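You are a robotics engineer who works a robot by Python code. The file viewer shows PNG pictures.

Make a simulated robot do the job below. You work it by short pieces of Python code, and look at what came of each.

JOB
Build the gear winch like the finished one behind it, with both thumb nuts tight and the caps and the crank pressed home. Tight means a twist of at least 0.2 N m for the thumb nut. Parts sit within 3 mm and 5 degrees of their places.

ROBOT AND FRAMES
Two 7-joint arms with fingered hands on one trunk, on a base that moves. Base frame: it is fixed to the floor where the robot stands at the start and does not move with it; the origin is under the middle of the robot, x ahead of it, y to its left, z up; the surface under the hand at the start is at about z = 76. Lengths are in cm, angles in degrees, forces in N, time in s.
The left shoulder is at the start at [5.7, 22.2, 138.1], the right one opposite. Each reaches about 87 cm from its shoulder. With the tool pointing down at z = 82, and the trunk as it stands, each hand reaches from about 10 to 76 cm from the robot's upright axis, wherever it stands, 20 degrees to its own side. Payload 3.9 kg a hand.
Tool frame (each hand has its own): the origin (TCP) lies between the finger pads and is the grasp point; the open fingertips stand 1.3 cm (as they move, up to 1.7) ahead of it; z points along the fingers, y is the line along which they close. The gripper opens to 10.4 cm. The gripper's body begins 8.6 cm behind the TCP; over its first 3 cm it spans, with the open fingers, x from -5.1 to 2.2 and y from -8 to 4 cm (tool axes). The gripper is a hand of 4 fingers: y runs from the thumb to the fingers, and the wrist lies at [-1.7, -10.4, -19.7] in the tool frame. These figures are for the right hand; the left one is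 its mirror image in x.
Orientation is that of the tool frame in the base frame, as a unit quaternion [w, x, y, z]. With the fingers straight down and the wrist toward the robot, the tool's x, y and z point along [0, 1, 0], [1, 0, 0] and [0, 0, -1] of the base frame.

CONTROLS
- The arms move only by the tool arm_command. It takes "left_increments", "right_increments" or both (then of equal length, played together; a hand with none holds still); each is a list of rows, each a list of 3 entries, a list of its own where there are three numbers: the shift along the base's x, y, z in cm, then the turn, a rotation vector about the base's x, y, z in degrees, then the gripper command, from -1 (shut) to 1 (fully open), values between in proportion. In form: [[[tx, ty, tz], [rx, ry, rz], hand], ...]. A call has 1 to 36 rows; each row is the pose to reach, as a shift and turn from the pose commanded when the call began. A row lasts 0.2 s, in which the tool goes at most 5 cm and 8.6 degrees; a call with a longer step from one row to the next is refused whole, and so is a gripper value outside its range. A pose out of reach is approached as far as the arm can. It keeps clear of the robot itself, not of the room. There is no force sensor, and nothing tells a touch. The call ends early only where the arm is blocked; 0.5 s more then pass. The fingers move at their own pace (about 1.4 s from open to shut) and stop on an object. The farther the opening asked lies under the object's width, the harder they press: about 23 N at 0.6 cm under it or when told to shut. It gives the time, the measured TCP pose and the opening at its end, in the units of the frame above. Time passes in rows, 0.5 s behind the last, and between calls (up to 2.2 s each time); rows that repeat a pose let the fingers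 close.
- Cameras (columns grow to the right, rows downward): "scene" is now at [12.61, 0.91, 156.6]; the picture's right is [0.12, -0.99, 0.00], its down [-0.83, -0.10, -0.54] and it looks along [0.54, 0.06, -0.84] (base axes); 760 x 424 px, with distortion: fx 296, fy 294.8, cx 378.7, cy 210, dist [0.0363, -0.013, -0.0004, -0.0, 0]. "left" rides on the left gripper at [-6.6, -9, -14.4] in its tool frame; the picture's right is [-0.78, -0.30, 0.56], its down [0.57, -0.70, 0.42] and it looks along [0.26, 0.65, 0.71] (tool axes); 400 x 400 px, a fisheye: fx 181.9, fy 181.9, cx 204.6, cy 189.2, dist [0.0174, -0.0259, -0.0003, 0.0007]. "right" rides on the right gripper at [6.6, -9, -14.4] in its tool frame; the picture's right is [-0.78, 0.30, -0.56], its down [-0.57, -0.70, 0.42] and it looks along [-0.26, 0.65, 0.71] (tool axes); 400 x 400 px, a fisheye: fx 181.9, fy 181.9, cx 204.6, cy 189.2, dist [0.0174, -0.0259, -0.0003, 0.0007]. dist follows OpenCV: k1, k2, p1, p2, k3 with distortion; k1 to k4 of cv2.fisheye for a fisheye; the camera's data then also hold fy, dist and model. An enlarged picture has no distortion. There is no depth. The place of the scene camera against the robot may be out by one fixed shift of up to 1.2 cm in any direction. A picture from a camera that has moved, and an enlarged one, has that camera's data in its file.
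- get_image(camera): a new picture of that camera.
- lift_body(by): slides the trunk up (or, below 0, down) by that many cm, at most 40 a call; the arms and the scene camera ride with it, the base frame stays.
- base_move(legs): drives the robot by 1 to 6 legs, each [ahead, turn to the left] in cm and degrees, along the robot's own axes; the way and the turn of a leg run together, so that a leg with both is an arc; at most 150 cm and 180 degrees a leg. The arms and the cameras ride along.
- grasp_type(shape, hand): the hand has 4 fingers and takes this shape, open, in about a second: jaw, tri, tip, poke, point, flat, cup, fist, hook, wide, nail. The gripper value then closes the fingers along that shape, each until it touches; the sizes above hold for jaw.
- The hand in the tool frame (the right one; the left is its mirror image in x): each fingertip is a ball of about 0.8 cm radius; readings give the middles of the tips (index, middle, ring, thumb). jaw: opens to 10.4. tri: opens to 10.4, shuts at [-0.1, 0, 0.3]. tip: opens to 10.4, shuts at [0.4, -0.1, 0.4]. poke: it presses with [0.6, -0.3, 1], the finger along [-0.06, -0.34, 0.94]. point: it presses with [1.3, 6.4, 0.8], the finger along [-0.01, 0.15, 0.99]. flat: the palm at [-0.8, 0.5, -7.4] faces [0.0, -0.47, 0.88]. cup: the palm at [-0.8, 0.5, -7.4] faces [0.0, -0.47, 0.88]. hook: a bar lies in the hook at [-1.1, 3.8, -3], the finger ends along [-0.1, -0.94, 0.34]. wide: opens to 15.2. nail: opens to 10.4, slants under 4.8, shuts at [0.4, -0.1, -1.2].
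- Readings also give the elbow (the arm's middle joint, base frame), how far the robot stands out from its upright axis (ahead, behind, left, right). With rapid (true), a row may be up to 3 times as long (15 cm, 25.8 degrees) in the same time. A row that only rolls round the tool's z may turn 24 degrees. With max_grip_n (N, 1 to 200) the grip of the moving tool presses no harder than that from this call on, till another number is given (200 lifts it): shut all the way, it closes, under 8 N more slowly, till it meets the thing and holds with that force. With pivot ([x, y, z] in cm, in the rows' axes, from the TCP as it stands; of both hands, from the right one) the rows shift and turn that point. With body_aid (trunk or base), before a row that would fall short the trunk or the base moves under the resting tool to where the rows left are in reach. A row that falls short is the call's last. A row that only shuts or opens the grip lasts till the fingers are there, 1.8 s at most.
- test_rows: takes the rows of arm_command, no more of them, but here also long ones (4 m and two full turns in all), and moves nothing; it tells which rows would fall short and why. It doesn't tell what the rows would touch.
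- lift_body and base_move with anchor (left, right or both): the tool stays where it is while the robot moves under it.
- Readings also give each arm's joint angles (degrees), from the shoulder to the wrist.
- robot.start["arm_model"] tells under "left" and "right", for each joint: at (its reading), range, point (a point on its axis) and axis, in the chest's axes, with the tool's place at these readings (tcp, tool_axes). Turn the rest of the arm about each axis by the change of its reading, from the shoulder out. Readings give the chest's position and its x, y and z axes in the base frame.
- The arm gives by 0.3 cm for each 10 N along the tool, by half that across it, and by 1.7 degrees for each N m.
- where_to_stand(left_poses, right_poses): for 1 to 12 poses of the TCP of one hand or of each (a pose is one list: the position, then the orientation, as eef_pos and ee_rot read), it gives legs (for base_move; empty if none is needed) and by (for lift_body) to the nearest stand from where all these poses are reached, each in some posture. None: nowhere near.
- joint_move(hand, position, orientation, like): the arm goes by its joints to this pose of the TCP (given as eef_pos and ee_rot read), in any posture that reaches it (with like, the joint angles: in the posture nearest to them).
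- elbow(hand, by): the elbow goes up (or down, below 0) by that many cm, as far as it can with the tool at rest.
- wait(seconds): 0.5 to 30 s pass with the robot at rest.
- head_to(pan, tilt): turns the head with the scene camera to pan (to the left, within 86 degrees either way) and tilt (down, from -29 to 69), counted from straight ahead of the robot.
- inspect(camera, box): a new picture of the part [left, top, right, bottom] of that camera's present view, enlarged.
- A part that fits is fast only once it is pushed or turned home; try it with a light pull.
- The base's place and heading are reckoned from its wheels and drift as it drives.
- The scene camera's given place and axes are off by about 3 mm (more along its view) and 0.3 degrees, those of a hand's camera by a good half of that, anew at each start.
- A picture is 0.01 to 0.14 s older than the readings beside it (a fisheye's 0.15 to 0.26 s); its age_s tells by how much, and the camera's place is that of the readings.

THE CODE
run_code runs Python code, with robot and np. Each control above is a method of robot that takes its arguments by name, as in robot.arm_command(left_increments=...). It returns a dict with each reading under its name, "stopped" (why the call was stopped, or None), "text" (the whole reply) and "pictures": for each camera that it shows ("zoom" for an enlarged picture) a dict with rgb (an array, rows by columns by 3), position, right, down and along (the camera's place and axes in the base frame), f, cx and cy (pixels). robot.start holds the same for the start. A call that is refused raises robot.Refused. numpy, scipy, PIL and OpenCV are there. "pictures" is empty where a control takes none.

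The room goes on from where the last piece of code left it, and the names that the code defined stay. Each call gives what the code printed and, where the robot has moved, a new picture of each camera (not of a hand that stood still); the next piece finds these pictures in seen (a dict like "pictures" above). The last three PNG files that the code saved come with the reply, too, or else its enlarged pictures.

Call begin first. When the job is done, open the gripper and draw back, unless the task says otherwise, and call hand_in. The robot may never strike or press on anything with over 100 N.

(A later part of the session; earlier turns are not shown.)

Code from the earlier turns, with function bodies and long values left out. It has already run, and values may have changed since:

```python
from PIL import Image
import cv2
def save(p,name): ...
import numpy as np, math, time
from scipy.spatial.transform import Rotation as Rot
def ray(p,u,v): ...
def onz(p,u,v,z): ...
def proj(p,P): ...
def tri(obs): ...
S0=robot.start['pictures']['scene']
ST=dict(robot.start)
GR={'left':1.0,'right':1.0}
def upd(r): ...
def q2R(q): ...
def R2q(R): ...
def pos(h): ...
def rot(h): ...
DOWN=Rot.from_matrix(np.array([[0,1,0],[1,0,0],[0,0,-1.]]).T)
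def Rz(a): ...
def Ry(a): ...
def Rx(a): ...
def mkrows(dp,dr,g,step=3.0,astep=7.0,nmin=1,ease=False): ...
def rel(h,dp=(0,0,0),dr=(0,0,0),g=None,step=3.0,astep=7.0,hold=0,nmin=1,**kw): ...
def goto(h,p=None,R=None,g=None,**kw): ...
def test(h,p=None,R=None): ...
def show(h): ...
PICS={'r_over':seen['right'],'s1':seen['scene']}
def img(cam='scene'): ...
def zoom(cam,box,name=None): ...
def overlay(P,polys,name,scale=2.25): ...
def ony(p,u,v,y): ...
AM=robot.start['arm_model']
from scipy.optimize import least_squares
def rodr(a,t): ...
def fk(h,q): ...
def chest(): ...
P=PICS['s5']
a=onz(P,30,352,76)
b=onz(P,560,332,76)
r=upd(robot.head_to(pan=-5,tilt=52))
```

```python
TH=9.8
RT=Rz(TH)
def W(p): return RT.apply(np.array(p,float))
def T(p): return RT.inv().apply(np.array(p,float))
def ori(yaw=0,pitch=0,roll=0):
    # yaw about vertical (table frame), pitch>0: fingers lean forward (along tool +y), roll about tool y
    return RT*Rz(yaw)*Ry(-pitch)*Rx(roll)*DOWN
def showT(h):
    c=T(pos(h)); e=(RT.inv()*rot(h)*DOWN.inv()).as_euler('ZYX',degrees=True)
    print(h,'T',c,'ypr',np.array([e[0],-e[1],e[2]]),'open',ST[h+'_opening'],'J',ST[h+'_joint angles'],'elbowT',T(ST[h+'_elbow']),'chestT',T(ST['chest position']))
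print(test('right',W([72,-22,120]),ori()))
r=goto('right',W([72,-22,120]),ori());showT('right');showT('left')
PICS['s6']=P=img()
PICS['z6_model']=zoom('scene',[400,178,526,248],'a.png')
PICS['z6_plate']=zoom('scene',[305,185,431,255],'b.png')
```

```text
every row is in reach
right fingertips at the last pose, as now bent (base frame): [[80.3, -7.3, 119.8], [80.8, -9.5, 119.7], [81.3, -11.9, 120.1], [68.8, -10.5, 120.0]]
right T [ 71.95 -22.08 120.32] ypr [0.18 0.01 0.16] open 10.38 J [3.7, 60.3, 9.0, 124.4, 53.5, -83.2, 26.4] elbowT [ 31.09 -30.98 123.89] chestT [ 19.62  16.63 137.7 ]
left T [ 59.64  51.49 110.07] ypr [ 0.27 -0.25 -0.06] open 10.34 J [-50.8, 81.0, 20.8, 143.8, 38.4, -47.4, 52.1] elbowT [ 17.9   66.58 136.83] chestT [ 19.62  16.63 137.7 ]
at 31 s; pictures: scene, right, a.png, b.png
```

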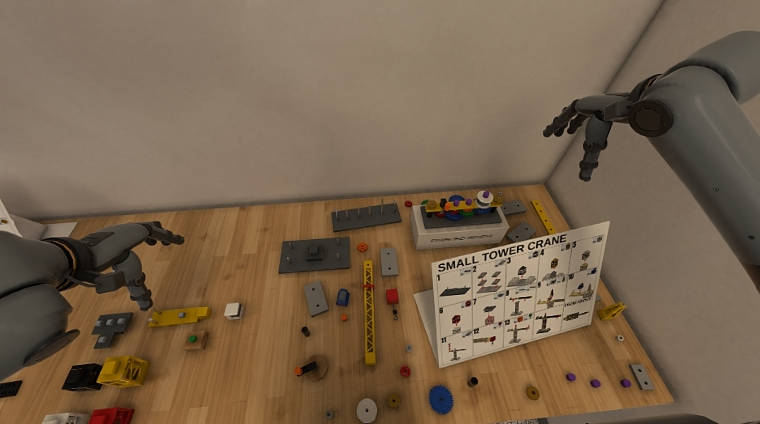

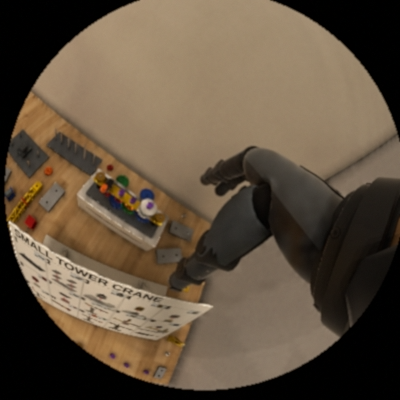

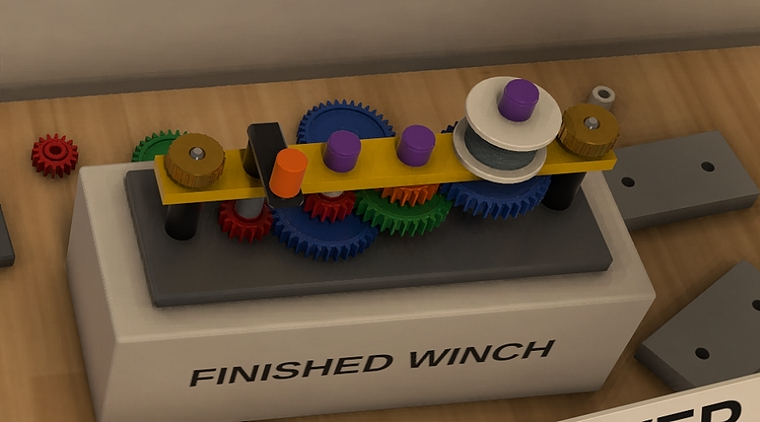

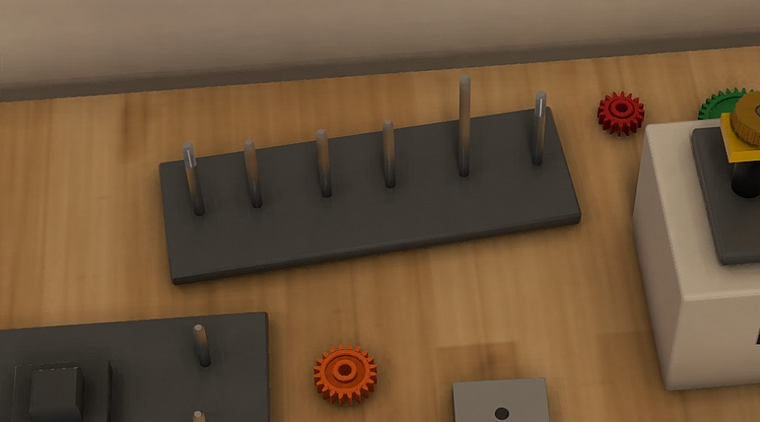

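```python
A,B=PICS['z5_model'],PICS['z6_model']
for n,a,b in [('cap2',(322,140),(343,142)),('cap3',(388,138),(417,136)),('capD',(474,97),(521,90)),('p1',(190,140),(197,151)),('p6',(546,132),(592,120)),('knob',(255,137),(291,158)),('pedBL',(117,174),(80,168)),('plFL',(157,272),(154,298)),('plFR',(567,266),(610,263)),('white2',(635,158),(603,94)),('brFL',(163,178),(165,193)),('brFR',(569,168),(616,159))]:
    X,e=tri([(A,*a),(B,*b)]);print(n,T(X),e)
for n,b in [('pedFL',(113,339)),('pedFR',(654,295)),('pedBL',(80,168))]: print(n,T(onz(B,*b,84)))
print(T(onz(B,602,390,76)))
A,B=PICS['z5_plate'],PICS['z6_plate']
for a,b in zip([(195,147),(251,149),(317,143),(376,139),(442,98),(514,123),(212,216),(265,212),(328,207),(386,202),(452,196),(519,190),(186,177),(541,149),(180,268),(551,237),(319,348)],[(188,146),(250,143),(321,133),(388,124),(464,78),(541,95),(199,211),(257,203),(326,192),(390,183),(464,172),(538,161),(160,163),(549,108),(171,277),(580,215),(345,370)]):
    X,e=tri([(A,*a),(B,*b)]);print(T(X),e, T(onz(B,*b,77)))
print('back edge',T(onz(B,10,102,76)),T(onz(B,750,48,76)))
```

```text
cap2 [ 85.06 -11.28  91.66] [0.24, 0.24]
cap3 [ 85.   -14.85  91.77] [0.22, 0.22]
capD [ 85.17 -19.21  94.43] [0.16, 0.16]
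p1 [84.91 -4.12 91.98] [0.27, 0.27]
p6 [ 85.07 -23.42  91.94] [0.17, 0.17]
knob [81.68 -7.33 95.03] [0.25, 0.25]
pedBL [90.23 -0.05 84.58] [0.32, 0.32]
plFL [80.8  -2.1  86.02] [0.39, 0.39]
plFR [ 80.81 -24.87  85.88] [0.21, 0.21]
white2 [ 99.59 -34.24  76.24] [0.23, 0.23]
brFL [83.9  -2.62 90.2 ] [0.28, 0.28]
brFR [ 83.79 -24.7   90.42] [0.21, 0.21]
pedFL [79.57  0.16 84.  ]
pedFR [ 79.76 -27.26  84.  ]
pedBL [90.38  0.07 84.  ]
[ 79.15 -27.02  76.  ]
[92.21 24.02 83.15] [0.42, 0.42] [96.74 25.   77.  ]
[92.56 20.8  82.58] [0.39, 0.39] [96.64 21.45 77.  ]
[93.14 16.95 82.35] [0.44, 0.44] [97.02 17.35 77.  ]
[93.34 13.34 82.42] [0.39, 0.39] [97.34 13.45 77.  ]
[94.25  9.15 84.77] [0.38, 0.38] [100.42   8.72  77.  ]
[94.5   4.92 82.49] [0.29, 0.29] [98.72  4.34 77.  ]
[91.98 24.06 77.56] [0.4, 0.4] [92.06 24.39 77.  ]
[92.4  20.85 77.37] [0.4, 0.4] [92.32 21.15 77.  ]
[93.05 17.   77.04] [0.38, 0.38] [92.75 17.26 77.  ]
[93.35 13.37 77.06] [0.37, 0.37] [93.06 13.63 77.  ]
[93.57  9.17 77.27] [0.33, 0.33] [93.47  9.39 77.  ]
[93.89  4.93 77.36] [0.31, 0.31] [93.88  5.11 77.  ]
[95.93 26.29 77.11] [0.43, 0.43] [95.64 26.59 77.  ]
[98.52  3.64 76.41] [0.36, 0.36] [97.7  4.  77. ]
[87.92 25.6  77.25] [0.42, 0.42] [87.75 25.92 77.  ]
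[90.47  2.94 76.59] [0.31, 0.31] [89.9   3.24 77.  ]
[81.16 16.55 77.37] [0.38, 0.38] [81.07 16.83 77.  ]
back edge [101.8   35.63  76.  ] [102.1  -8.9  76. ]
at 31 s; pictures: none, as the robot has not moved
```

```python
R1=ori(-30,45)
print(test('left',W([80,14,100]),R1))
r=goto('left',W([80,14,100]),R1);showT('left')
print(test('left',W([82,12,88]),R1))
```

```text
every row is in reach
left fingertips at the last pose, as now bent (base frame): [[80.1, 24.8, 103.9], [81.0, 26.9, 103.9], [81.6, 29.3, 104.2], [72.5, 28.9, 95.6]]
left T [80.09 14.16 99.98] ypr [-30.15  44.69  -0.01] open 10.34 J [4.2, 6.3, -31.0, 82.0, -47.6, -1.1, 55.2] elbowT [ 31.48  40.67 109.21] chestT [ 19.5   16.76 137.73]
every row is in reach
left fingertips at the last pose, as now bent (base frame): [[82.3, 23.0, 92.0], [83.3, 25.1, 92.0], [83.8, 27.5, 92.2], [74.8, 27.1, 83.6]]
at 35 s; pictures: scene, left
```

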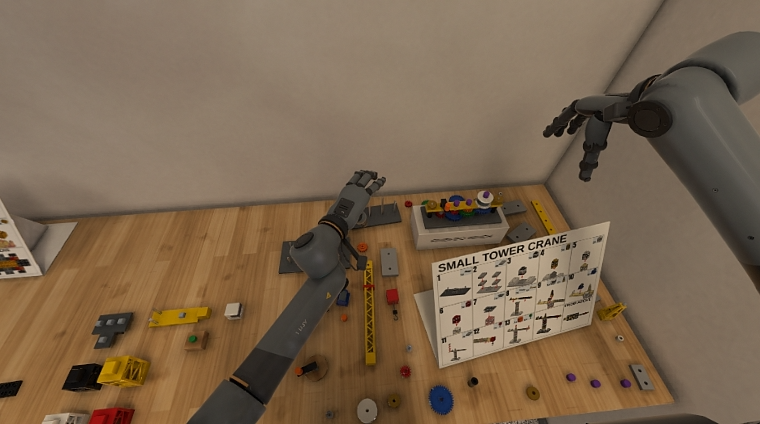

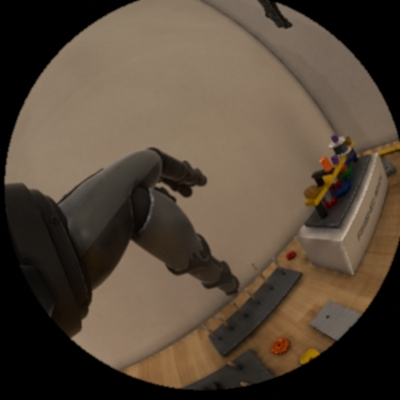

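```python
def zat(cam,Pw,half,name=None):
    P=img(cam); u,v=proj(P,Pw); H,Wd=P['rgb'].shape[:2]
    hx=half; hy=half*H/Wd
    u=min(max(u,hx),Wd-hx); v=min(max(v,hy),H-hy)
    return zoom(cam,[round(u-hx),round(v-hy),round(u+hx),round(v+hy)],name)
def big(p,name,s=2):
    Image.fromarray(p['rgb']).resize((int(p['rgb'].shape[1]*s),int(p['rgb'].shape[0]*s)),Image.BICUBIC).save(name)
r=goto('left',W([82,10,88]),R1);showT('left')
Z=zat('left',W([85,-13,89]),50);big(Z,'a.png');PICS['l_model']=Z
```

```text
left T [81.84  9.79 87.87] ypr [-30.04  45.49  -0.17] open 10.35 J [13.8, -5.1, -31.3, 57.0, 24.6, 12.5, -20.2] elbowT [ 35.67  34.57 110.27] chestT [ 19.56  16.63 137.71]
at 37 s; pictures: scene, left, a.png
```

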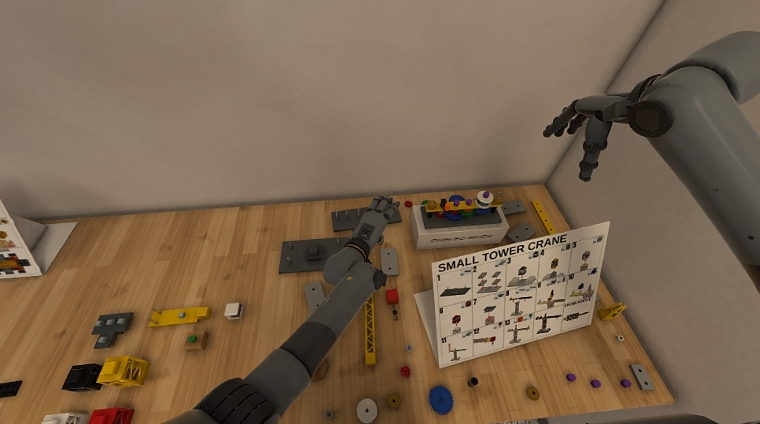

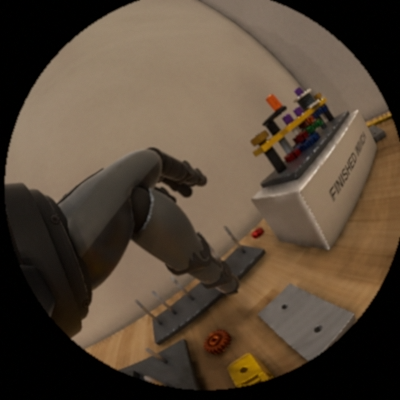

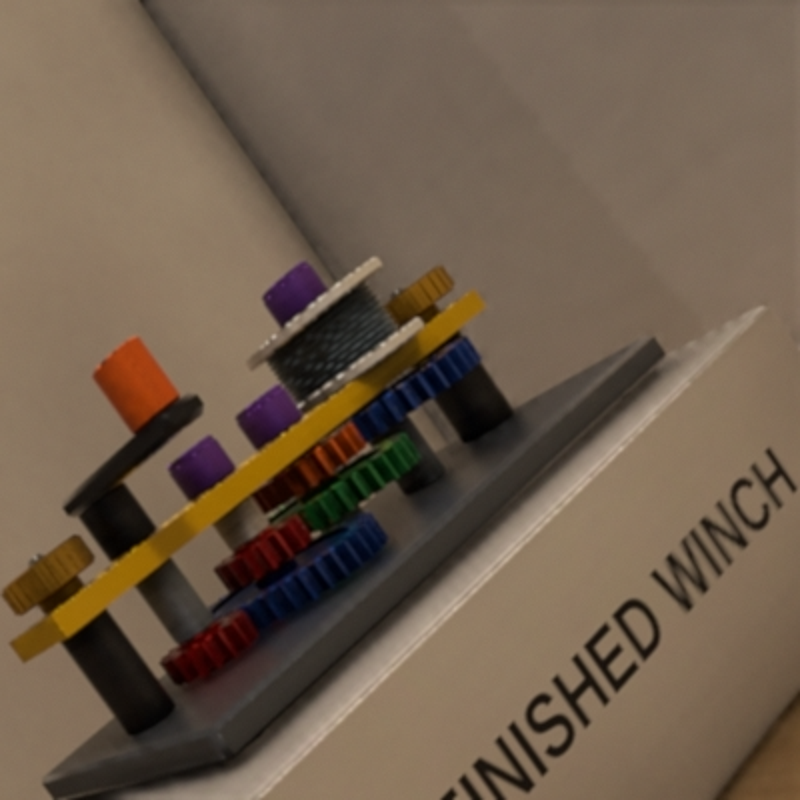

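```python
def rect(P,C,wcm=12,hcm=None,size=900,up=(0,0,1),gain=1.0):
    o=np.array(P['position'],float);C=np.array(C,float);a=C-o;D=np.linalg.norm(a);a/=D
    r=np.cross(a,np.array(up,float));r/=np.linalg.norm(r);d=np.cross(a,r)
    hcm=hcm or wcm; f=size/wcm*D; Wd=size;H=int(size*hcm/wcm)
    uu,vv=np.meshgrid(np.arange(Wd),np.arange(H));cx=(Wd-1)/2;cy=(H-1)/2
    rays=((uu-cx)/f)[...,None]*r+((vv-cy)/f)[...,None]*d+a
    uv=proj(P,o+rays.reshape(-1,3)*10).reshape(H,Wd,2).astype(np.float32)
    im=cv2.remap(P['rgb'],uv[...,0],uv[...,1],cv2.INTER_CUBIC)
    if gain!=1: im=np.clip(255*(im/255.)**(1/gain),0,255).astype(np.uint8)
    return dict(rgb=im,position=o,right=r,down=d,along=a,f=f,cx=cx,cy=cy)
r=goto('left',W([82,8.5,86]),R1);showT('left')
Z=zat('left',W([85,-9,89.5]),36);V1=rect(Z,W([85,-9,89.5]),12,10,gain=1.4);save(V1,'a.png')
Z=zat('left',W([85,-17,89.5]),34);V2=rect(Z,W([85,-17,89.5]),13,11,gain=1.4);save(V2,'b.png')
print(T(Z['position']),Z['f'])
```

```text
left T [82.06  8.61 85.98] ypr [-30.27  44.57   0.11] open 10.35 J [18.5, -5.7, -34.3, 49.3, 32.7, 16.5, -24.3] elbowT [ 37.66  33.7  111.12] chestT [ 19.55  16.62 137.73]
[64.56 11.31 89.98] 566.8
at 38 s; pictures: scene, left, a.png, b.png
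```

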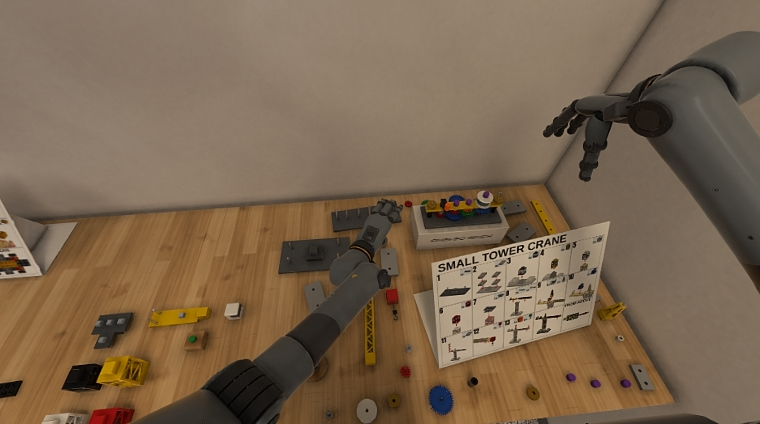

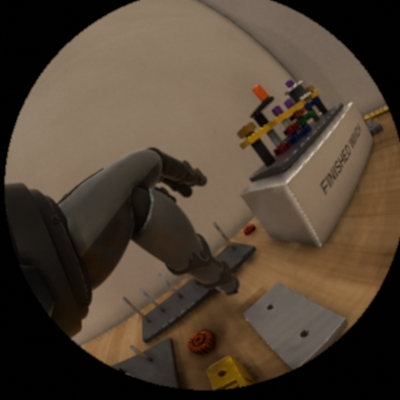

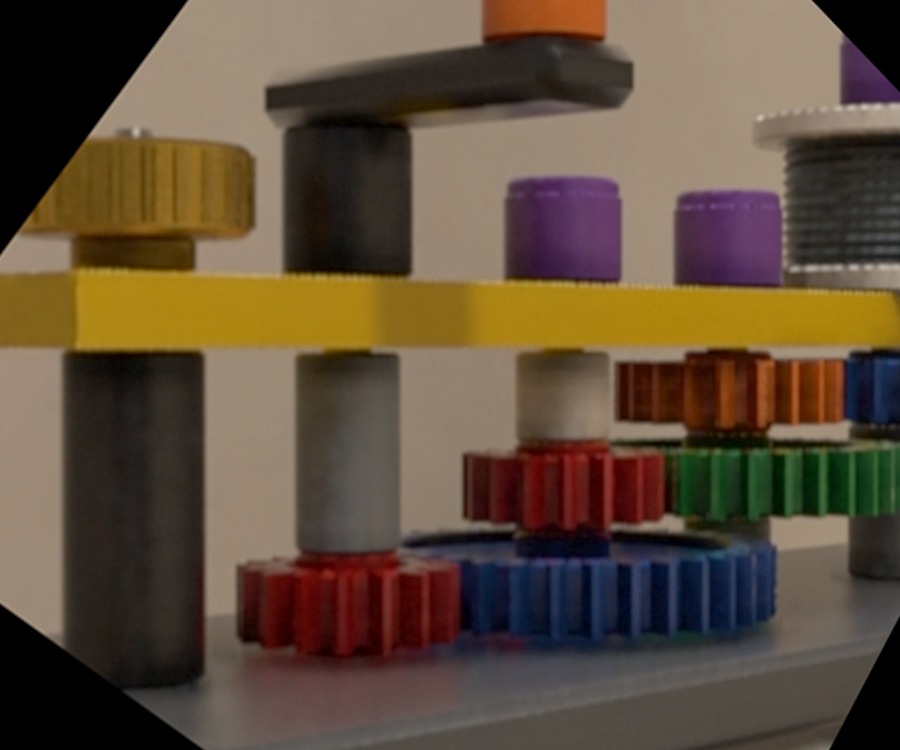

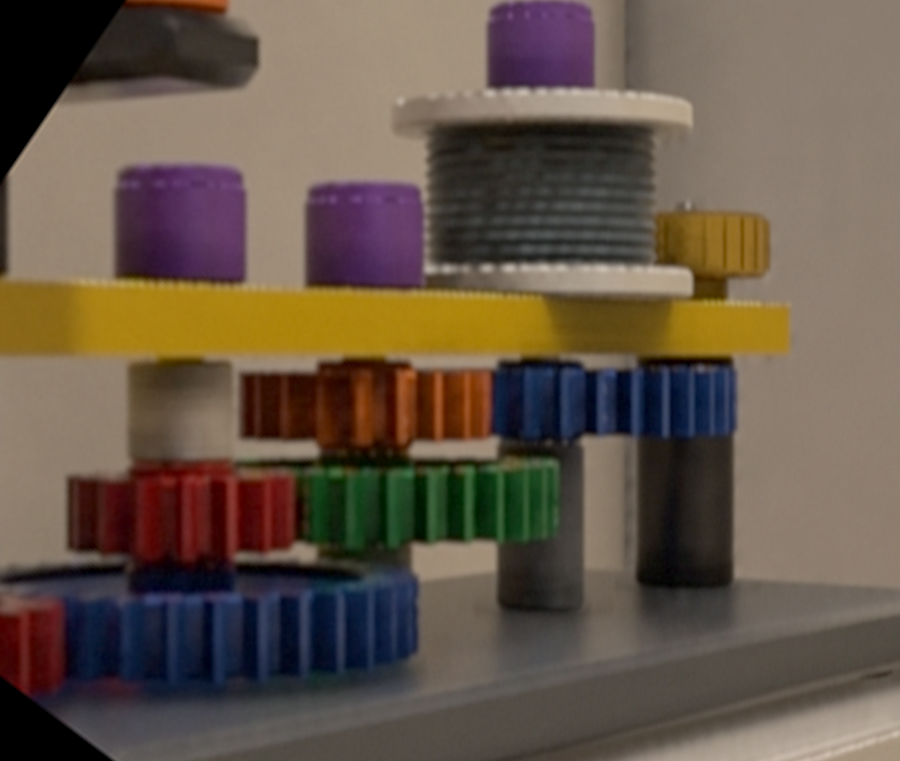

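```python
r=goto('left',W([78,14,98]),R1)
r=goto('left',W([70,42,104]),ori(-20,0));showT('left')
s1,s6=PICS['s1'],PICS['s6']
for n,a,b in [('TL',(353,163),(432,262)),('TR',(515,138),(610,221)),('BL',(369,264),(443,367)),('BR',(506,238),(590,325))]:
    X,e=tri([(s1,*a),(s6,*b)]);print(n,T(X),e)
for n,b in dict(tblBR=(544,184),tblFR=(675,403),standBL=(415,293),br1=(534,201),br2=(551,233),tower=(603,314),white1=(620,338),blk=(641,377),cap1=(571,377),cap2=(596,383),cap3=(626,383),nut2=(533,393),black2=(473,384),blue1=(441,400),nut1=(394,401),drum=(367,413),gray1=(330,415),gray2=(408,349),red1=(405,371),crank=(316,368),black1=(307,334),orange=(362,248),red2=(408,204)).items(): print(n,T(onz(s6,*b,76.3)))
# wall corner line: vertical line seen from two stands
def vline(obs):
    A=[];b=[]
    for p,u,v in obs:
        o,d=ray(p,u,v);n=np.array([-d[1],d[0]]);n/=np.linalg.norm(n);A.append(n);b.append(n@o[:2])
    return np.linalg.lstsq(np.array(A),np.array(b),rcond=None)[0]
c=vline([(PICS['s5'],545,68),(s6,640,40),(PICS['r_over'],330,120)]);print('wall corner',T([*c,0]))
save(zoom('scene',[500,150,700,262]),'a.png')
```

```text
left T [ 70.    41.85 104.08] ypr [-20.03   0.26  -0.22] open 10.35 J [-2.9, 33.3, -9.3, 124.9, 31.1, -74.2, 6.3] elbowT [ 28.27  54.69 113.26] chestT [ 19.61  16.67 137.67]
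TL [ 60.42   2.47 103.56] [0.25, 0.25]
TR [ 67.35 -38.89 102.92] [0.05, 0.05]
BL [45.36 -0.39 78.38] [0.16, 0.16]
BR [ 52.83 -42.44  75.19] [0.16, 0.16]
tblBR [102.38 -51.38  76.3 ]
tblFR [ 34.4  -51.41  76.3 ]
standBL [64.87  2.74 76.3 ]
br1 [ 94.81 -44.46  76.3 ]
br2 [ 81.26 -44.36  76.3 ]
tower [ 54.94 -46.42  76.3 ]
white1 [ 48.76 -47.3   76.3 ]
blk [ 39.99 -47.05  76.3 ]
cap1 [ 41.3  -30.68  76.3 ]
cap2 [ 39.65 -35.86  76.3 ]
cap3 [ 39.1 -42.8  76.3]
nut2 [ 38.86 -20.4   76.3 ]
black2 [41.72 -7.16 76.3 ]
blue1 [39.23  1.04 76.3 ]
nut1 [39.96 11.78 76.3 ]
drum [38.27 18.07 76.3 ]
gray1 [38.66 26.3  76.3 ]
gray2 [50.52  6.93 76.3 ]
red1 [45.73  8.39 76.3 ]
crank [48.31 29.84 76.3 ]
black1 [56.44 32.53 76.3 ]
orange [80.94 16.94 76.3 ]
red2 [97.42 -0.17 76.3 ]
wall corner [111.16 -59.55   0.  ]
at 42 s; pictures: scene, left, a.png
```

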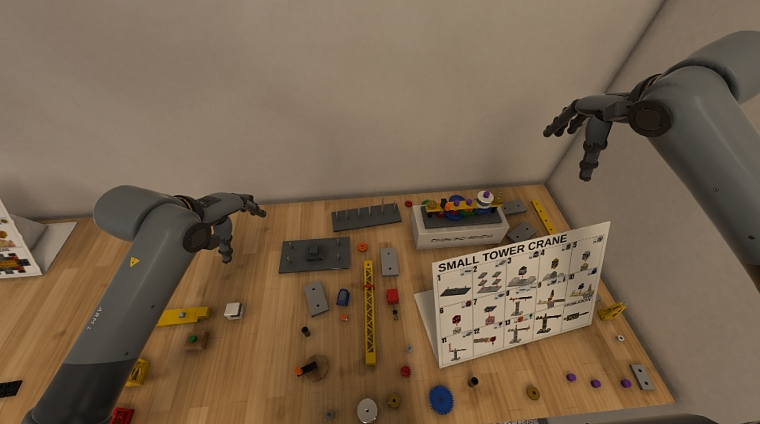

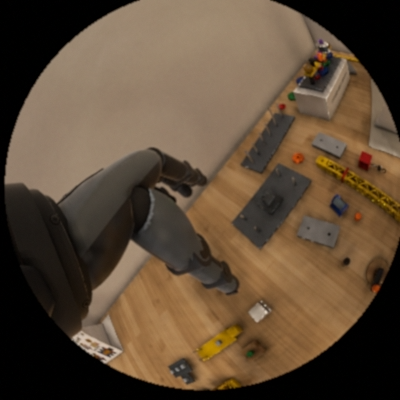

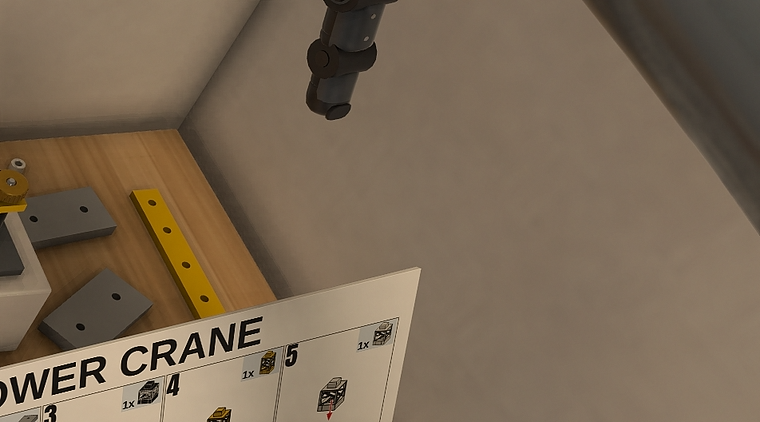

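```python
print('floor line',T(onz(S0,497,400,0)),T(onz(S0,481,345,0)), T(onz(PICS['l_back'],548/2.25,310/2.25,0)),T(onz(PICS['l_back'],495/2.25,440/2.25,0)))
def shape(h,s):
    r=upd(robot.grasp_type(shape=s,hand=h)); GR[h]=1.0; return r
def g_of(w,full=10.4): return float(np.clip(2*w/full-1,-1,1))
def grip(h,w=None,g=None,**kw):
    if g is None: g=g_of(w)
    GR[h]=g
    return upd(robot.arm_command(**{h+'_increments':[[[0,0,0],[0,0,0],g]]},**kw))
def tile(ims,name,cols=2,sz=None):
    ims=[i['rgb'] if isinstance(i,dict) else i for i in ims]
    if sz: ims=[cv2.resize(i,(sz,int(i.shape[0]*sz/i.shape[1])),interpolation=cv2.INTER_AREA) for i in ims]
    H=max(i.shape[0] for i in ims);Wd=max(i.shape[1] for i in ims);rows=(len(ims)+cols-1)//cols
    out=np.zeros((rows*H,cols*Wd,3),np.uint8)
    for k,i in enumerate(ims): out[(k//cols)*H:(k//cols)*H+i.shape[0],(k%cols)*Wd:(k%cols)*Wd+i.shape[1]]=i
    Image.fromarray(out).save(name)
A=[];B=[]
for s in ['tri','tip','nail']:
    shape('right',s)
    for w in [6,3,1.3]:
        grip('right',w); print(s,w,ST['right_opening'],ST['right_fingertips'])
        if w!=6:
            A.append(rect(zat('scene',pos('right')+[0,0,4],100),pos('right')+[0,0,4],16,14,size=440,gain=1.5))
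            B.append(rect(zat('right',pos('right'),65),pos('right'),9,size=440,gain=1.5))
tile(A,'a.png',2);tile(B,'b.png',2)
```

```text
floor line [ 11.32 -53.3    0.  ] [ 33.5  -51.81   0.  ] [-51.66 -55.16   0.  ] [ 10.45 -54.48   0.  ]
tri 6 6.04 [[0.9, 3.87, 0.42], [-1.13, 3.84, 0.4], [-2.97, -0.7, -5.25], [-0.01, -3.81, 0.27]]
tri 3 3.05 [[0.89, 2.17, 0.41], [-1.09, 2.21, 0.41], [-3.04, -0.72, -5.4], [0.02, -2.33, 0.2]]
tri 1.3 1.2 [[0.73, 1.26, 0.38], [-1.1, 1.31, 0.26], [-3.04, -0.72, -5.4], [-0.01, -1.3, 0.23]]
tip 6 6.01 [[1.03, 3.63, 0.41], [-1.02, -0.32, -4.59], [-2.96, -0.73, -5.51], [0.01, -3.81, 0.27]]
tip 3 2.77 [[0.96, 2.13, 0.41], [-1.02, -0.32, -4.59], [-2.97, -0.69, -5.41], [-0.07, -2.3, 0.26]]
tip 1.3 1.27 [[0.71, 0.32, 0.11], [-1.1, -0.35, -4.97], [-2.95, -0.72, -5.58], [-0.07, -0.73, -0.03]]
nail 6 5.88 [[1.02, 3.67, -0.36], [-1.03, -0.34, -4.57], [-3.0, -0.76, -5.45], [-0.02, -3.8, -0.52]]
nail 3 3.02 [[0.91, 2.11, -1.23], [-1.16, -0.39, -4.57], [-3.0, -0.76, -5.45], [0.11, -2.48, -1.31]]
nail 1.3 1.05 [[0.77, 0.88, -1.41], [-1.11, -0.39, -4.82], [-3.03, -0.72, -5.54], [0.09, -1.22, -1.5]]
at 58 s; pictures: scene, right, a.png, b.png
```

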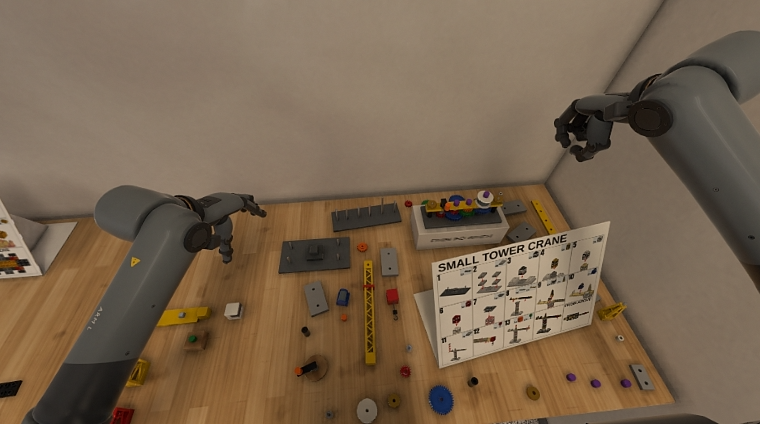

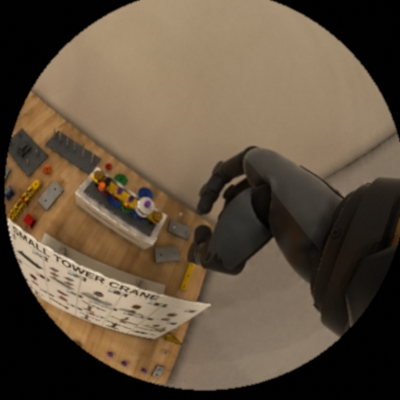

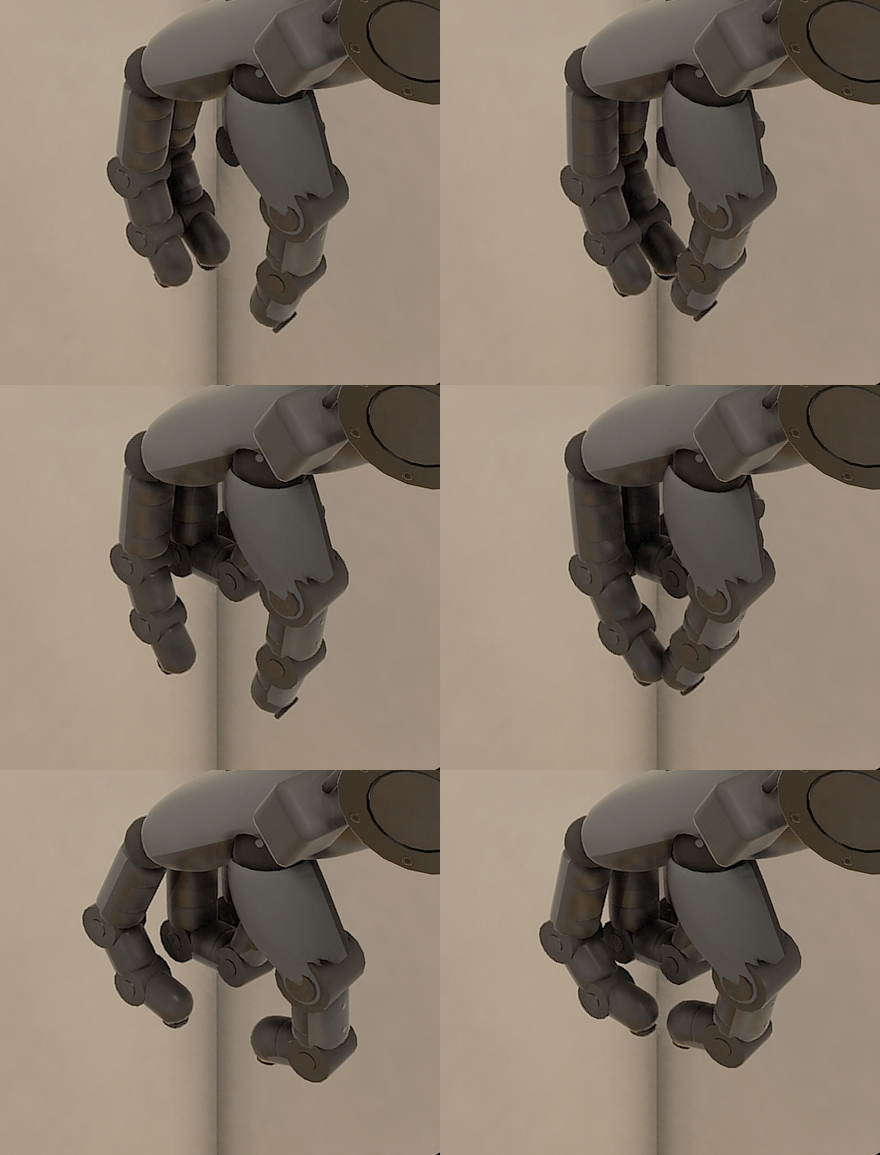

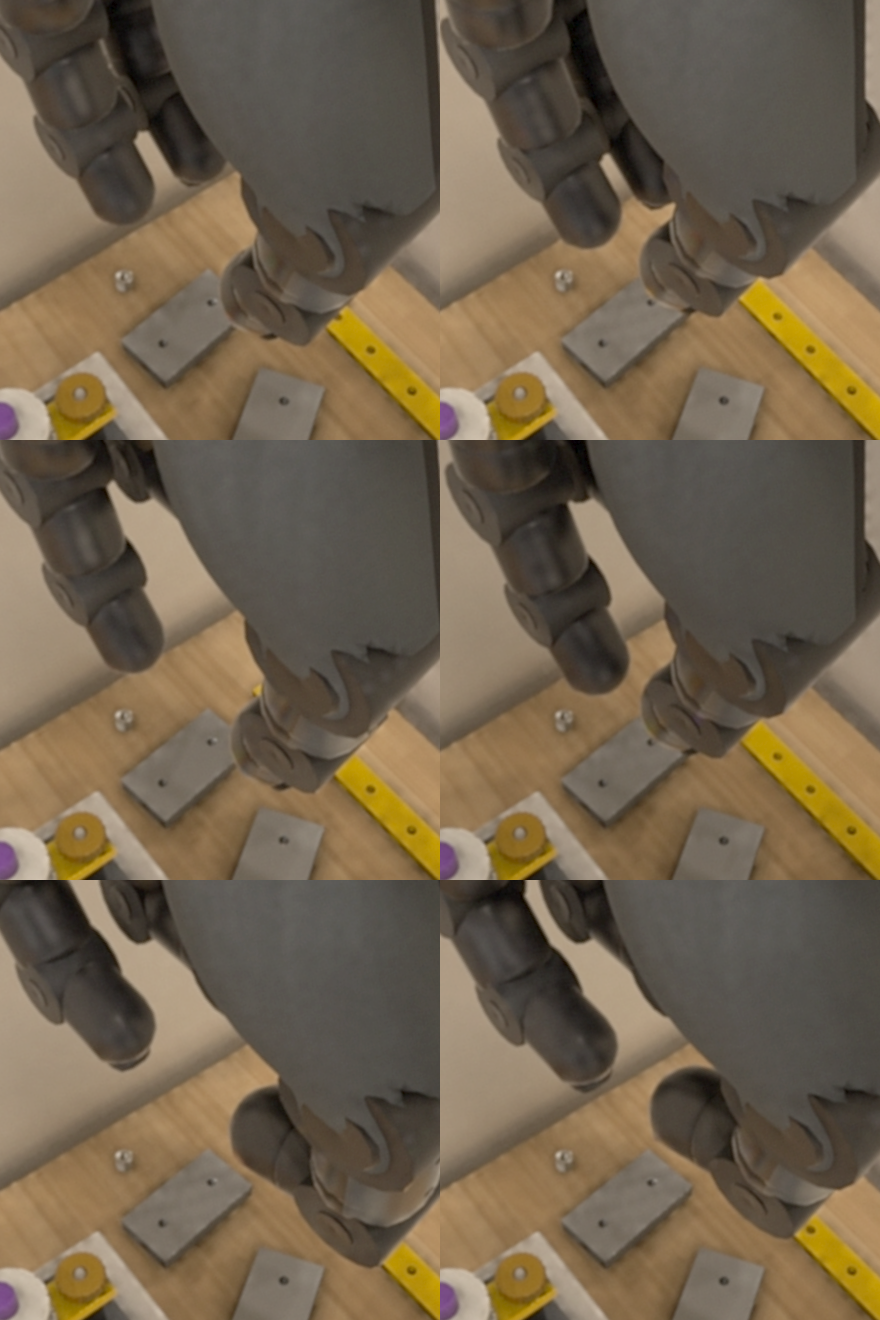

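```python
RTm=RT.as_matrix()
SH=np.array([[45.6,-0.3,76],[52.8,-42.4,76],[67.4,-39.0,103.3],[60.4,2.6,103.3]])
def d_box(P,lo,hi):
    return np.linalg.norm(np.maximum(0,np.maximum(np.array(lo)-P,P-np.array(hi))),axis=1)
def d_cyl(P,c,r,z0,z1):
    a=np.maximum(0,np.linalg.norm(P[:,:2]-np.array(c),axis=1)-r);b=np.maximum(0,np.maximum(z0-P[:,2],P[:,2]-z1));return np.hypot(a,b)
def d_sheet(P):
    e1=SH[1]-SH[0];L1=np.linalg.norm(e1);e1=e1/L1;e2=SH[3]-SH[0];e2=e2-e1*(e2@e1);L2=np.linalg.norm(e2);e2/=L2;n=np.cross(e1,e2)
    Q=P-SH[0];c=np.stack([Q@e1,Q@e2,Q@n],1);return d_box(c,[0,0,-.3],[L1,L2,.3])
OBS={'sheet':d_sheet,'stand':lambda P:d_box(P,[52,-40,76],[72,2.7,77]),
 'back':lambda P:105.3-P[:,0],'rwall':lambda P:P[:,1]+54.3,
 'ped':lambda P:d_box(P,[79.3,-27.3,76],[90.4,0.2,85.7]),
 'model':lambda P:np.minimum.reduce([d_box(P,[83.5,-25,85],[86.5,-2.6,92]),d_box(P,[82,-22.2,85],[88,-6,89.5]),d_cyl(P,[85,-19.2],2.3,85,94.6),d_box(P,[80.8,-8.3,90],[86,-6.4,95.2])]),
 'tower':lambda P:d_cyl(P,[55,-46.4],2.4,76,86)}
def hand_spheres(h,w=3.0):
    a=w/2+.8
    S=[(0.85,a,.4,.85),(-1.1,a,.4,.85),(0,-a,.25,.85),(1,a+.9,-1.7,1.15),(-1.1,a+.9,-1.7,1.15),(1.1,max(a+1.3,3.6),-4,1.3),(-1.1,max(a+1.3,3.6),-4,1.3),(1.1,3,-8,1.5),(-1.1,3,-8,1.5),(-3.5,3,-8,1.6),(-3.3,2.5,-4.5,1.6),(-3,-.5,-5.3,1.2),
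       (0,-a-.9,-1.8,1.25),(0,-max(a+1.4,4),-4.6,1.6),(0,-4,-8,2.5),(-1.3,-1,-11,3.8),(-1.5,-4.5,-12.5,3.8),(-1.7,-7.1,-15.3,3.9),(6.6,-9,-14.4,2.4),(6.6+.5,-10.3,-15.8,2.6),(3,-9,-16,2),(-1.7,-10.4,-19.7,4.7),(-1.7,-13.5,-23.8,4.5)]
    S=np.array(S,float)
    if h=='left': S[:,0]*=-1
    return S
def arm_spheres(h,q,cT,hd,w=3.0):
    # cT chest pos in table frame, hd heading in table frame
    C=Rz(hd).as_matrix();p,R,pts,ax=fk(h,q);p=C@p+cT;R=C@R;pts=pts@C.T+cT
    S=hand_spheres(h,w);P=[S[:,:3]@R.T+p];r=[S[:,3]];nm=['hand%d'%i for i in range(len(S))]
    for a,b,r0,r1,n,k in[(pts[1],pts[3],7,5.5,7,'upper'),(pts[3],pts[4],5.5,4.8,4,'elbow'),(pts[4],pts[5],4.8,4.0,9,'fore')]:
        P.append(np.linspace(a,b,n));r.append(np.linspace(r0,r1,n));nm+=[k]*n
    return np.vstack(P),np.concatenate(r),nm
def clearance(h,q=None,cT=None,hd=None,w=None,top=3):
    if q is None:q=ST[h+'_joint angles']
    if cT is None:cT=T(ST['chest position'])-DRIFT
    if hd is None:hd=ST['robot x, y, heading'][2]-TH
    if w is None:w=ST[h+'_opening']
    P,r,nm=arm_spheres(h,q,np.array(cT,float),hd,w);out=[]
    for k,f in OBS.items():
        d=f(P)-r;i=int(np.argmin(d));out.append((round(float(d[i]),1),k,nm[i]))
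    return sorted(out)[:top]
DRIFT=np.zeros(3)
def ik(h,pT,Rw,cT,hd,q0,elbow_up=None,reg=0.002):
    C=Rz(hd).as_matrix();pt=C.T@(np.array(pT,float)-cT);Rt=C.T@RTm.T@Rw.as_matrix()
    lo,hi=np.array(AM[h]['range']).T;q0=np.clip(np.array(q0,float),lo+2.1,hi-2.1)
    def f(q):
        p,R,pts,ax=fk(h,q);e=Rot.from_matrix(R@Rt.T).as_rotvec(degrees=True)
        x=[p-pt,e*.5,(q-q0)*reg]
        if elbow_up is not None: x.append([0.02*(pts[3][2]-elbow_up)])
        return np.concatenate(x)
    s=least_squares(f,q0,bounds=(lo+2,hi-2),max_nfev=60);e=f(s.x)
    return s.x,float(np.linalg.norm(e[:6]))
print(clearance('right'),clearance('left'))
QR=[45,35,-40,75,25,-65,40]
for cT in([28,33,130],[32,33,132],[32,28,135],[34,36,137]):
  print(cT)
  for p in([92.1,24.3,78],[93.9,5,78],[93.9,5,90],[97.4,-0.2,77.2],[81,17,77.2]):
    for eu in(-25,-12):
        q,e=ik('right',p,ori(5),np.array(cT,float),0,QR,eu)
        print('  ',p,eu,round(e,2),np.round(q),clearance('right',q,cT,0,3,2))
```

```text
[(16.8, 'sheet', 'hand2'), (17.8, 'rwall', 'upper'), (26.1, 'model', 'hand0')] [(26.9, 'back', 'hand6'), (37.0, 'sheet', 'hand18'), (42.0, 'ped', 'hand0')]
[28, 33, 130]
   [92.1, 24.3, 78] -25 0.0 [ 29.  15. -45.  64.   5. -46.  48.] [(2.9, 'sheet', 'elbow'), (8.2, 'back', 'hand6')]
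   [92.1, 24.3, 78] -12 0.0 [ 49.  31. -86.  68.  19. -39.  81.] [(2.2, 'sheet', 'elbow'), (8.2, 'back', 'hand6')]
   [93.9, 5, 78] -25 0.0 [ 24.  27. -29.  63.  25. -40.  19.] [(-4.8, 'sheet', 'elbow'), (1.6, 'model', 'hand17')]
   [93.9, 5, 78] -12 0.0 [ 40.  46. -72.  66.  33. -26.  54.] [(-0.2, 'sheet', 'elbow'), (1.6, 'model', 'hand17')]
   [93.9, 5, 90] -25 0.0 [ 22.  29. -18.  84.  24. -61.  16.] [(-2.2, 'sheet', 'elbow'), (5.4, 'ped', 'hand2')]
   [93.9, 5, 90] -12 0.0 [ 35.  55. -52.  88.  39. -45.  43.] [(4.7, 'sheet', 'elbow'), (5.4, 'ped', 'hand2')]
   [97.4, -0.2, 77.2] -25 0.0 [ 35.  25. -25.  42.  38. -34.   2.] [(-2.1, 'sheet', 'elbow'), (-0.5, 'model', 'hand21')]
   [97.4, -0.2, 77.2] -12 0.0 [ 44.  38. -69.  47.  57. -22.  26.] [(-0.5, 'model', 'hand21'), (0.5, 'ped', 'hand14')]
   [81, 17, 77.2] -25 0.0 [  9.  33. -46.  92.   0. -48.  52.] [(-0.1, 'sheet', 'fore'), (11.8, 'ped', 'hand15')]
   [81, 17, 77.2] -12 0.0 [ 35.  51. -83.  93.   3. -43.  89.] [(-3.9, 'sheet', 'fore'), (11.8, 'ped', 'hand15')]
[32, 33, 132]
   [92.1, 24.3, 78] -25 0.0 [ 24.  19. -51.  70.   1. -46.  55.] [(0.8, 'sheet', 'elbow'), (8.2, 'back', 'hand6')]
   [92.1, 24.3, 78] -12 0.0 [ 47.  34. -90.  73.  12. -40.  90.] [(4.0, 'sheet', 'elbow'), (8.2, 'back', 'hand6')]
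   [93.9, 5, 78] -25 0.0 [ 18.  31. -32.  70.  21. -38.  25.] [(-4.8, 'sheet', 'elbow'), (1.6, 'model', 'hand17')]
   [93.9, 5, 78] -12 0.0 [ 35.  49. -73.  71.  22. -25.  65.] [(0.8, 'sheet', 'elbow'), (1.6, 'model', 'hand17')]
   [93.9, 5, 90] -25 0.0 [ 14.  32. -20.  92.  23. -59.  21.] [(-1.3, 'sheet', 'elbow'), (5.4, 'ped', 'hand2')]
   [93.9, 5, 90] -12 0.0 [ 29.  59. -54.  95.  33. -43.  49.] [(5.4, 'ped', 'hand2'), (5.8, 'sheet', 'elbow')]
   [97.4, -0.2, 77.2] -25 0.0 [ 26.  28. -27.  54.  33. -34.   9.] [(-2.5, 'sheet', 'elbow'), (-0.5, 'model', 'hand21')]
   [97.4, -0.2, 77.2] -12 0.0 [ 39.  45. -74.  57.  41. -18.  45.] [(-0.5, 'model', 'hand21'), (0.5, 'ped', 'hand14')]
   [81, 17, 77.2] -25 0.0 [  4.  34. -48.  94.  -6. -46.  56.] [(-0.5, 'sheet', 'fore'), (11.8, 'ped', 'hand15')]
   [81, 17, 77.2] -12 0.0 [ 32.  52. -86.  95.  -5. -44.  96.] [(-2.8, 'sheet', 'fore'), (11.8, 'ped', 'hand15')]
[32, 28, 135]
   [92.1, 24.3, 78] -25 0.0 [ 28.  11. -55.  57.  -4. -42.  62.] [(0.8, 'sheet', 'elbow'), (8.2, 'back', 'hand6')]
   [92.1, 24.3, 78] -12 0.0 [ 50.  23. -98.  61.  13. -38.  97.] [(5.9, 'sheet', 'elbow'), (8.2, 'back', 'hand6')]
   [93.9, 5, 78] -25 0.0 [ 21.  26. -40.  63.  14. -34.  36.] [(-3.8, 'sheet', 'elbow'), (1.6, 'model', 'hand17')]
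   [93.9, 5, 78] -12 0.0 [ 38.  42. -81.  64.  14. -24.  77.] [(1.6, 'model', 'hand17'), (1.6, 'ped', 'hand15')]
   [93.9, 5, 90] -25 0.0 [ 16.  31. -29.  88.  18. -55.  29.] [(0.3, 'sheet', 'elbow'), (5.4, 'ped', 'hand2')]
   [93.9, 5, 90] -12 0.0 [ 35.  54. -64.  91.  26. -42.  60.] [(5.4, 'ped', 'hand2'), (6.4, 'back', 'hand6')]
   [97.4, -0.2, 77.2] -25 0.0 [ 28.  24. -35.  48.  27. -28.  19.] [(-0.7, 'sheet', 'elbow'), (-0.5, 'model', 'hand21')]
   [97.4, -0.2, 77.2] -12 0.0 [ 40.  37. -78.  49.  32. -16.  57.] [(-0.5, 'model', 'hand21'), (0.5, 'ped', 'hand14')]
   [81, 17, 77.2] -25 0.0 [ 10.  30. -57.  85. -11. -46.  67.] [(-2.3, 'sheet', 'fore'), (11.8, 'ped', 'hand15')]
   [81, 17, 77.2] -12 0.0 [ 40.  43. -97.  87.  -5. -45. 106.] [(-0.6, 'sheet', 'fore'), (11.8, 'ped', 'hand15')]
[34, 36, 137]
   [92.1, 24.3, 78] -25 0.0 [ 21.  20. -52.  64.  -2. -38.  58.] [(3.3, 'sheet', 'elbow'), (8.2, 'back', 'hand6')]
   [92.1, 24.3, 78] -12 0.0 [ 44.  33. -95.  66.   5. -34.  98.] [(6.5, 'sheet', 'elbow'), (8.2, 'back', 'hand6')]
   [93.9, 5, 78] -25 0.0 [ 17.  31. -36.  62.  24. -28.  24.] [(-1.6, 'sheet', 'elbow'), (1.6, 'model', 'hand17')]
   [93.9, 5, 78] -12 0.0 [ 31.  45. -73.  61.  16. -16.  67.] [(1.6, 'model', 'hand17'), (1.6, 'ped', 'hand15')]
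   [93.9, 5, 90] -25 0.0 [ 10.  35. -22.  88.  25. -50.  19.] [(2.1, 'sheet', 'elbow'), (5.4, 'ped', 'hand2')]
   [93.9, 5, 90] -12 0.0 [ 26.  60. -58.  90.  29. -34.  52.] [(5.4, 'ped', 'hand2'), (6.4, 'back', 'hand6')]
   [97.4, -0.2, 77.2] -25 0.0 [ 28.  28. -32.  41.  45. -24.  -1.] [(-0.5, 'model', 'hand21'), (0.5, 'ped', 'hand14')]
   [97.4, -0.2, 77.2] -12 0.0 [ 39.  39. -78.  43.  53.  -9.  35.] [(-0.5, 'model', 'hand21'), (0.5, 'ped', 'hand14')]
   [81, 17, 77.2] -25 0.0 [ -0.  33. -46.  86. -10. -36.  58.] [(1.4, 'sheet', 'fore'), (11.8, 'ped', 'hand15')]
   [81, 17, 77.2] -12 0.0 [ 28.  51. -88.  86. -14. -36. 104.] [(-0.9, 'sheet', 'fore'), (11.8, 'ped', 'hand15')]
at 58 s; pictures: none, as the robot has not moved
```

```python
QL=[10,10,-30,80,10,0,0]
for cT,hd in(([30,48,130],0),([33,48,132],0),([33,45,133],5),([33,50,130],-10),([35,44,134],10)):
  print(cT,hd)
  for p,y in(([92.1,24.3,78],0),([93.9,5,78],-10),([93.9,5,90],-10),([97.4,-0.2,77.2],-45),([81,17,77.2],-10)):
    for eu in(-25,):
        q,e=ik('right',p,ori(y),np.array(cT,float),hd,QR,eu)
        print('  ',p,eu,round(e,2),np.round(q),clearance('right',q,cT,hd,3,2))
  q,e=ik('left',[93,40,85],ori(-30,45),np.array(cT,float),hd,QL,-25);print('   obs',round(e,2),np.round(q))
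```

```text
[30, 48, 130] 0
   [92.1, 24.3, 78] -25 0.0 [ 18.  29. -35.  75.  12. -44.  39.] [(8.3, 'back', 'hand6'), (9.6, 'sheet', 'elbow')]
   [93.9, 5, 78] -25 0.0 [ 21.  32. -17.  58.  27. -39.  18.] [(1.7, 'ped', 'hand15'), (3.4, 'model', 'hand17')]
   [93.9, 5, 90] -25 0.0 [ 18.  33.  -4.  80.  24. -60.  15.] [(3.5, 'sheet', 'elbow'), (5.9, 'ped', 'hand2')]
   [97.4, -0.2, 77.2] -25 0.01 [ 43.  29. -49.  20.  25. -34.  69.] [(1.4, 'ped', 'hand16'), (3.3, 'back', 'hand5')]
   [81, 17, 77.2] -25 0.0 [ -4.  36. -28.  94.   2. -46.  49.] [(8.1, 'sheet', 'fore'), (11.2, 'ped', 'hand9')]
   obs 0.0 [ 10. -10. -25.  65.   5.   4. -10.]
[33, 48, 132] 0
   [92.1, 24.3, 78] -25 0.0 [ 14.  31. -38.  78.   8. -42.  44.] [(8.3, 'back', 'hand6'), (8.6, 'sheet', 'elbow')]
   [93.9, 5, 78] -25 0.0 [ 16.  34. -19.  62.  25. -36.  22.] [(1.7, 'ped', 'hand15'), (2.7, 'sheet', 'elbow')]
   [93.9, 5, 90] -25 0.0 [ 11.  34.  -6.  85.  24. -58.  18.] [(3.2, 'sheet', 'elbow'), (5.9, 'ped', 'hand2')]
   [97.4, -0.2, 77.2] -25 0.0 [ 32.  28. -28.  33.   7. -38.  68.] [(1.4, 'ped', 'hand16'), (3.3, 'back', 'hand5')]
   [81, 17, 77.2] -25 0.0 [ -9.  35. -28.  95.  -2. -43.  51.] [(8.2, 'sheet', 'fore'), (11.2, 'ped', 'hand9')]
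   obs 0.0 [  5. -10. -27.  66.   4.   7. -11.]
[33, 45, 133] 5
   [92.1, 24.3, 78] -25 0.0 [ 10.  32. -37.  80.   4. -43.  50.] [(6.6, 'sheet', 'elbow'), (8.3, 'back', 'hand6')]
   [93.9, 5, 78] -25 0.0 [  9.  35. -18.  67.  20. -36.  30.] [(0.8, 'sheet', 'elbow'), (1.7, 'ped', 'hand15')]
   [93.9, 5, 90] -25 0.0 [  4.  35.  -4.  90.  22. -57.  23.] [(1.8, 'sheet', 'elbow'), (5.9, 'ped', 'hand2')]
   [97.4, -0.2, 77.2] -25 0.0 [ 23.  30. -22.  43.   2. -43.  71.] [(1.4, 'ped', 'hand16'), (3.3, 'back', 'hand5')]
   [81, 17, 77.2] -25 0.0 [-13.  34. -26.  96.  -7. -43.  56.] [(7.3, 'sheet', 'fore'), (11.2, 'ped', 'hand9')]
   obs 0.0 [  9.  -7. -33.  62.   8.   9.  -8.]
[33, 50, 130] -10
   [92.1, 24.3, 78] -25 0.0 [ 23.  24. -42.  72.  13. -44.  36.] [(8.3, 'back', 'hand5'), (10.9, 'sheet', 'elbow')]
   [93.9, 5, 78] -25 0.0 [ 29.  26. -24.  53.  28. -38.  14.] [(1.7, 'ped', 'hand15'), (3.4, 'model', 'hand17')]
   [93.9, 5, 90] -25 0.0 [ 25.  28. -12.  76.  25. -59.  13.] [(4.4, 'sheet', 'fore'), (5.9, 'ped', 'hand2')]
   [97.4, -0.2, 77.2] -25 0.42 [  59.   23. -124.   20.   83.  -24.   81.] [(1.4, 'ped', 'hand16'), (3.6, 'back', 'hand5')]
   [81, 17, 77.2] -25 0.0 [  3.  35. -36.  93.   4. -46.  46.] [(8.7, 'sheet', 'fore'), (11.2, 'ped', 'hand9')]
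   obs 0.0 [ -2. -11. -19.  78.  -0.   2. -11.]
[35, 44, 134] 10
   [92.1, 24.3, 78] -25 0.0 [  2.  34. -33.  85.  -0. -42.  55.] [(5.3, 'sheet', 'elbow'), (8.3, 'back', 'hand6')]
   [93.9, 5, 78] -25 0.0 [ -1.  36. -13.  74.  17. -35.  33.] [(0.0, 'sheet', 'elbow'), (1.7, 'ped', 'hand15')]
   [93.9, 5, 90] -25 0.0 [ -6.  35.   2.  96.  21. -56.  24.] [(1.8, 'sheet', 'elbow'), (5.9, 'ped', 'hand2')]
   [97.4, -0.2, 77.2] -25 0.0 [ 12.  33. -16.  54.  -0. -45.  74.] [(1.4, 'ped', 'hand16'), (2.9, 'sheet', 'elbow')]
   [81, 17, 77.2] -25 0.0 [-22.  29. -20.  98. -12. -41.  56.] [(7.7, 'sheet', 'fore'), (11.2, 'ped', 'hand9')]
   obs 0.0 [ 10.  -7. -39.  60.   9.  11.  -8.]
at 58 s; pictures: none, as the robot has not moved
```

```python
shape('right','tri');grip('right',4)
ims=[]
for c in ([48.3,30.5,79],[38.3,18,78],[40,11.8,77],[38.9,-20.4,77],[41.3,-30.7,77],[48.8,-47.3,77],[56.4,32.5,78],[50.5,6.9,77],[39.2,1,77]):
    Z=zat('scene',W(c),63);ims.append(rect(Z,W(c),9 if c[0]==48.3 or c[1] in(1,18) else 6,size=330,gain=1.3))
tile(ims,'a.png',3)
```

```text
at 61 s; pictures: scene, right, a.png
```

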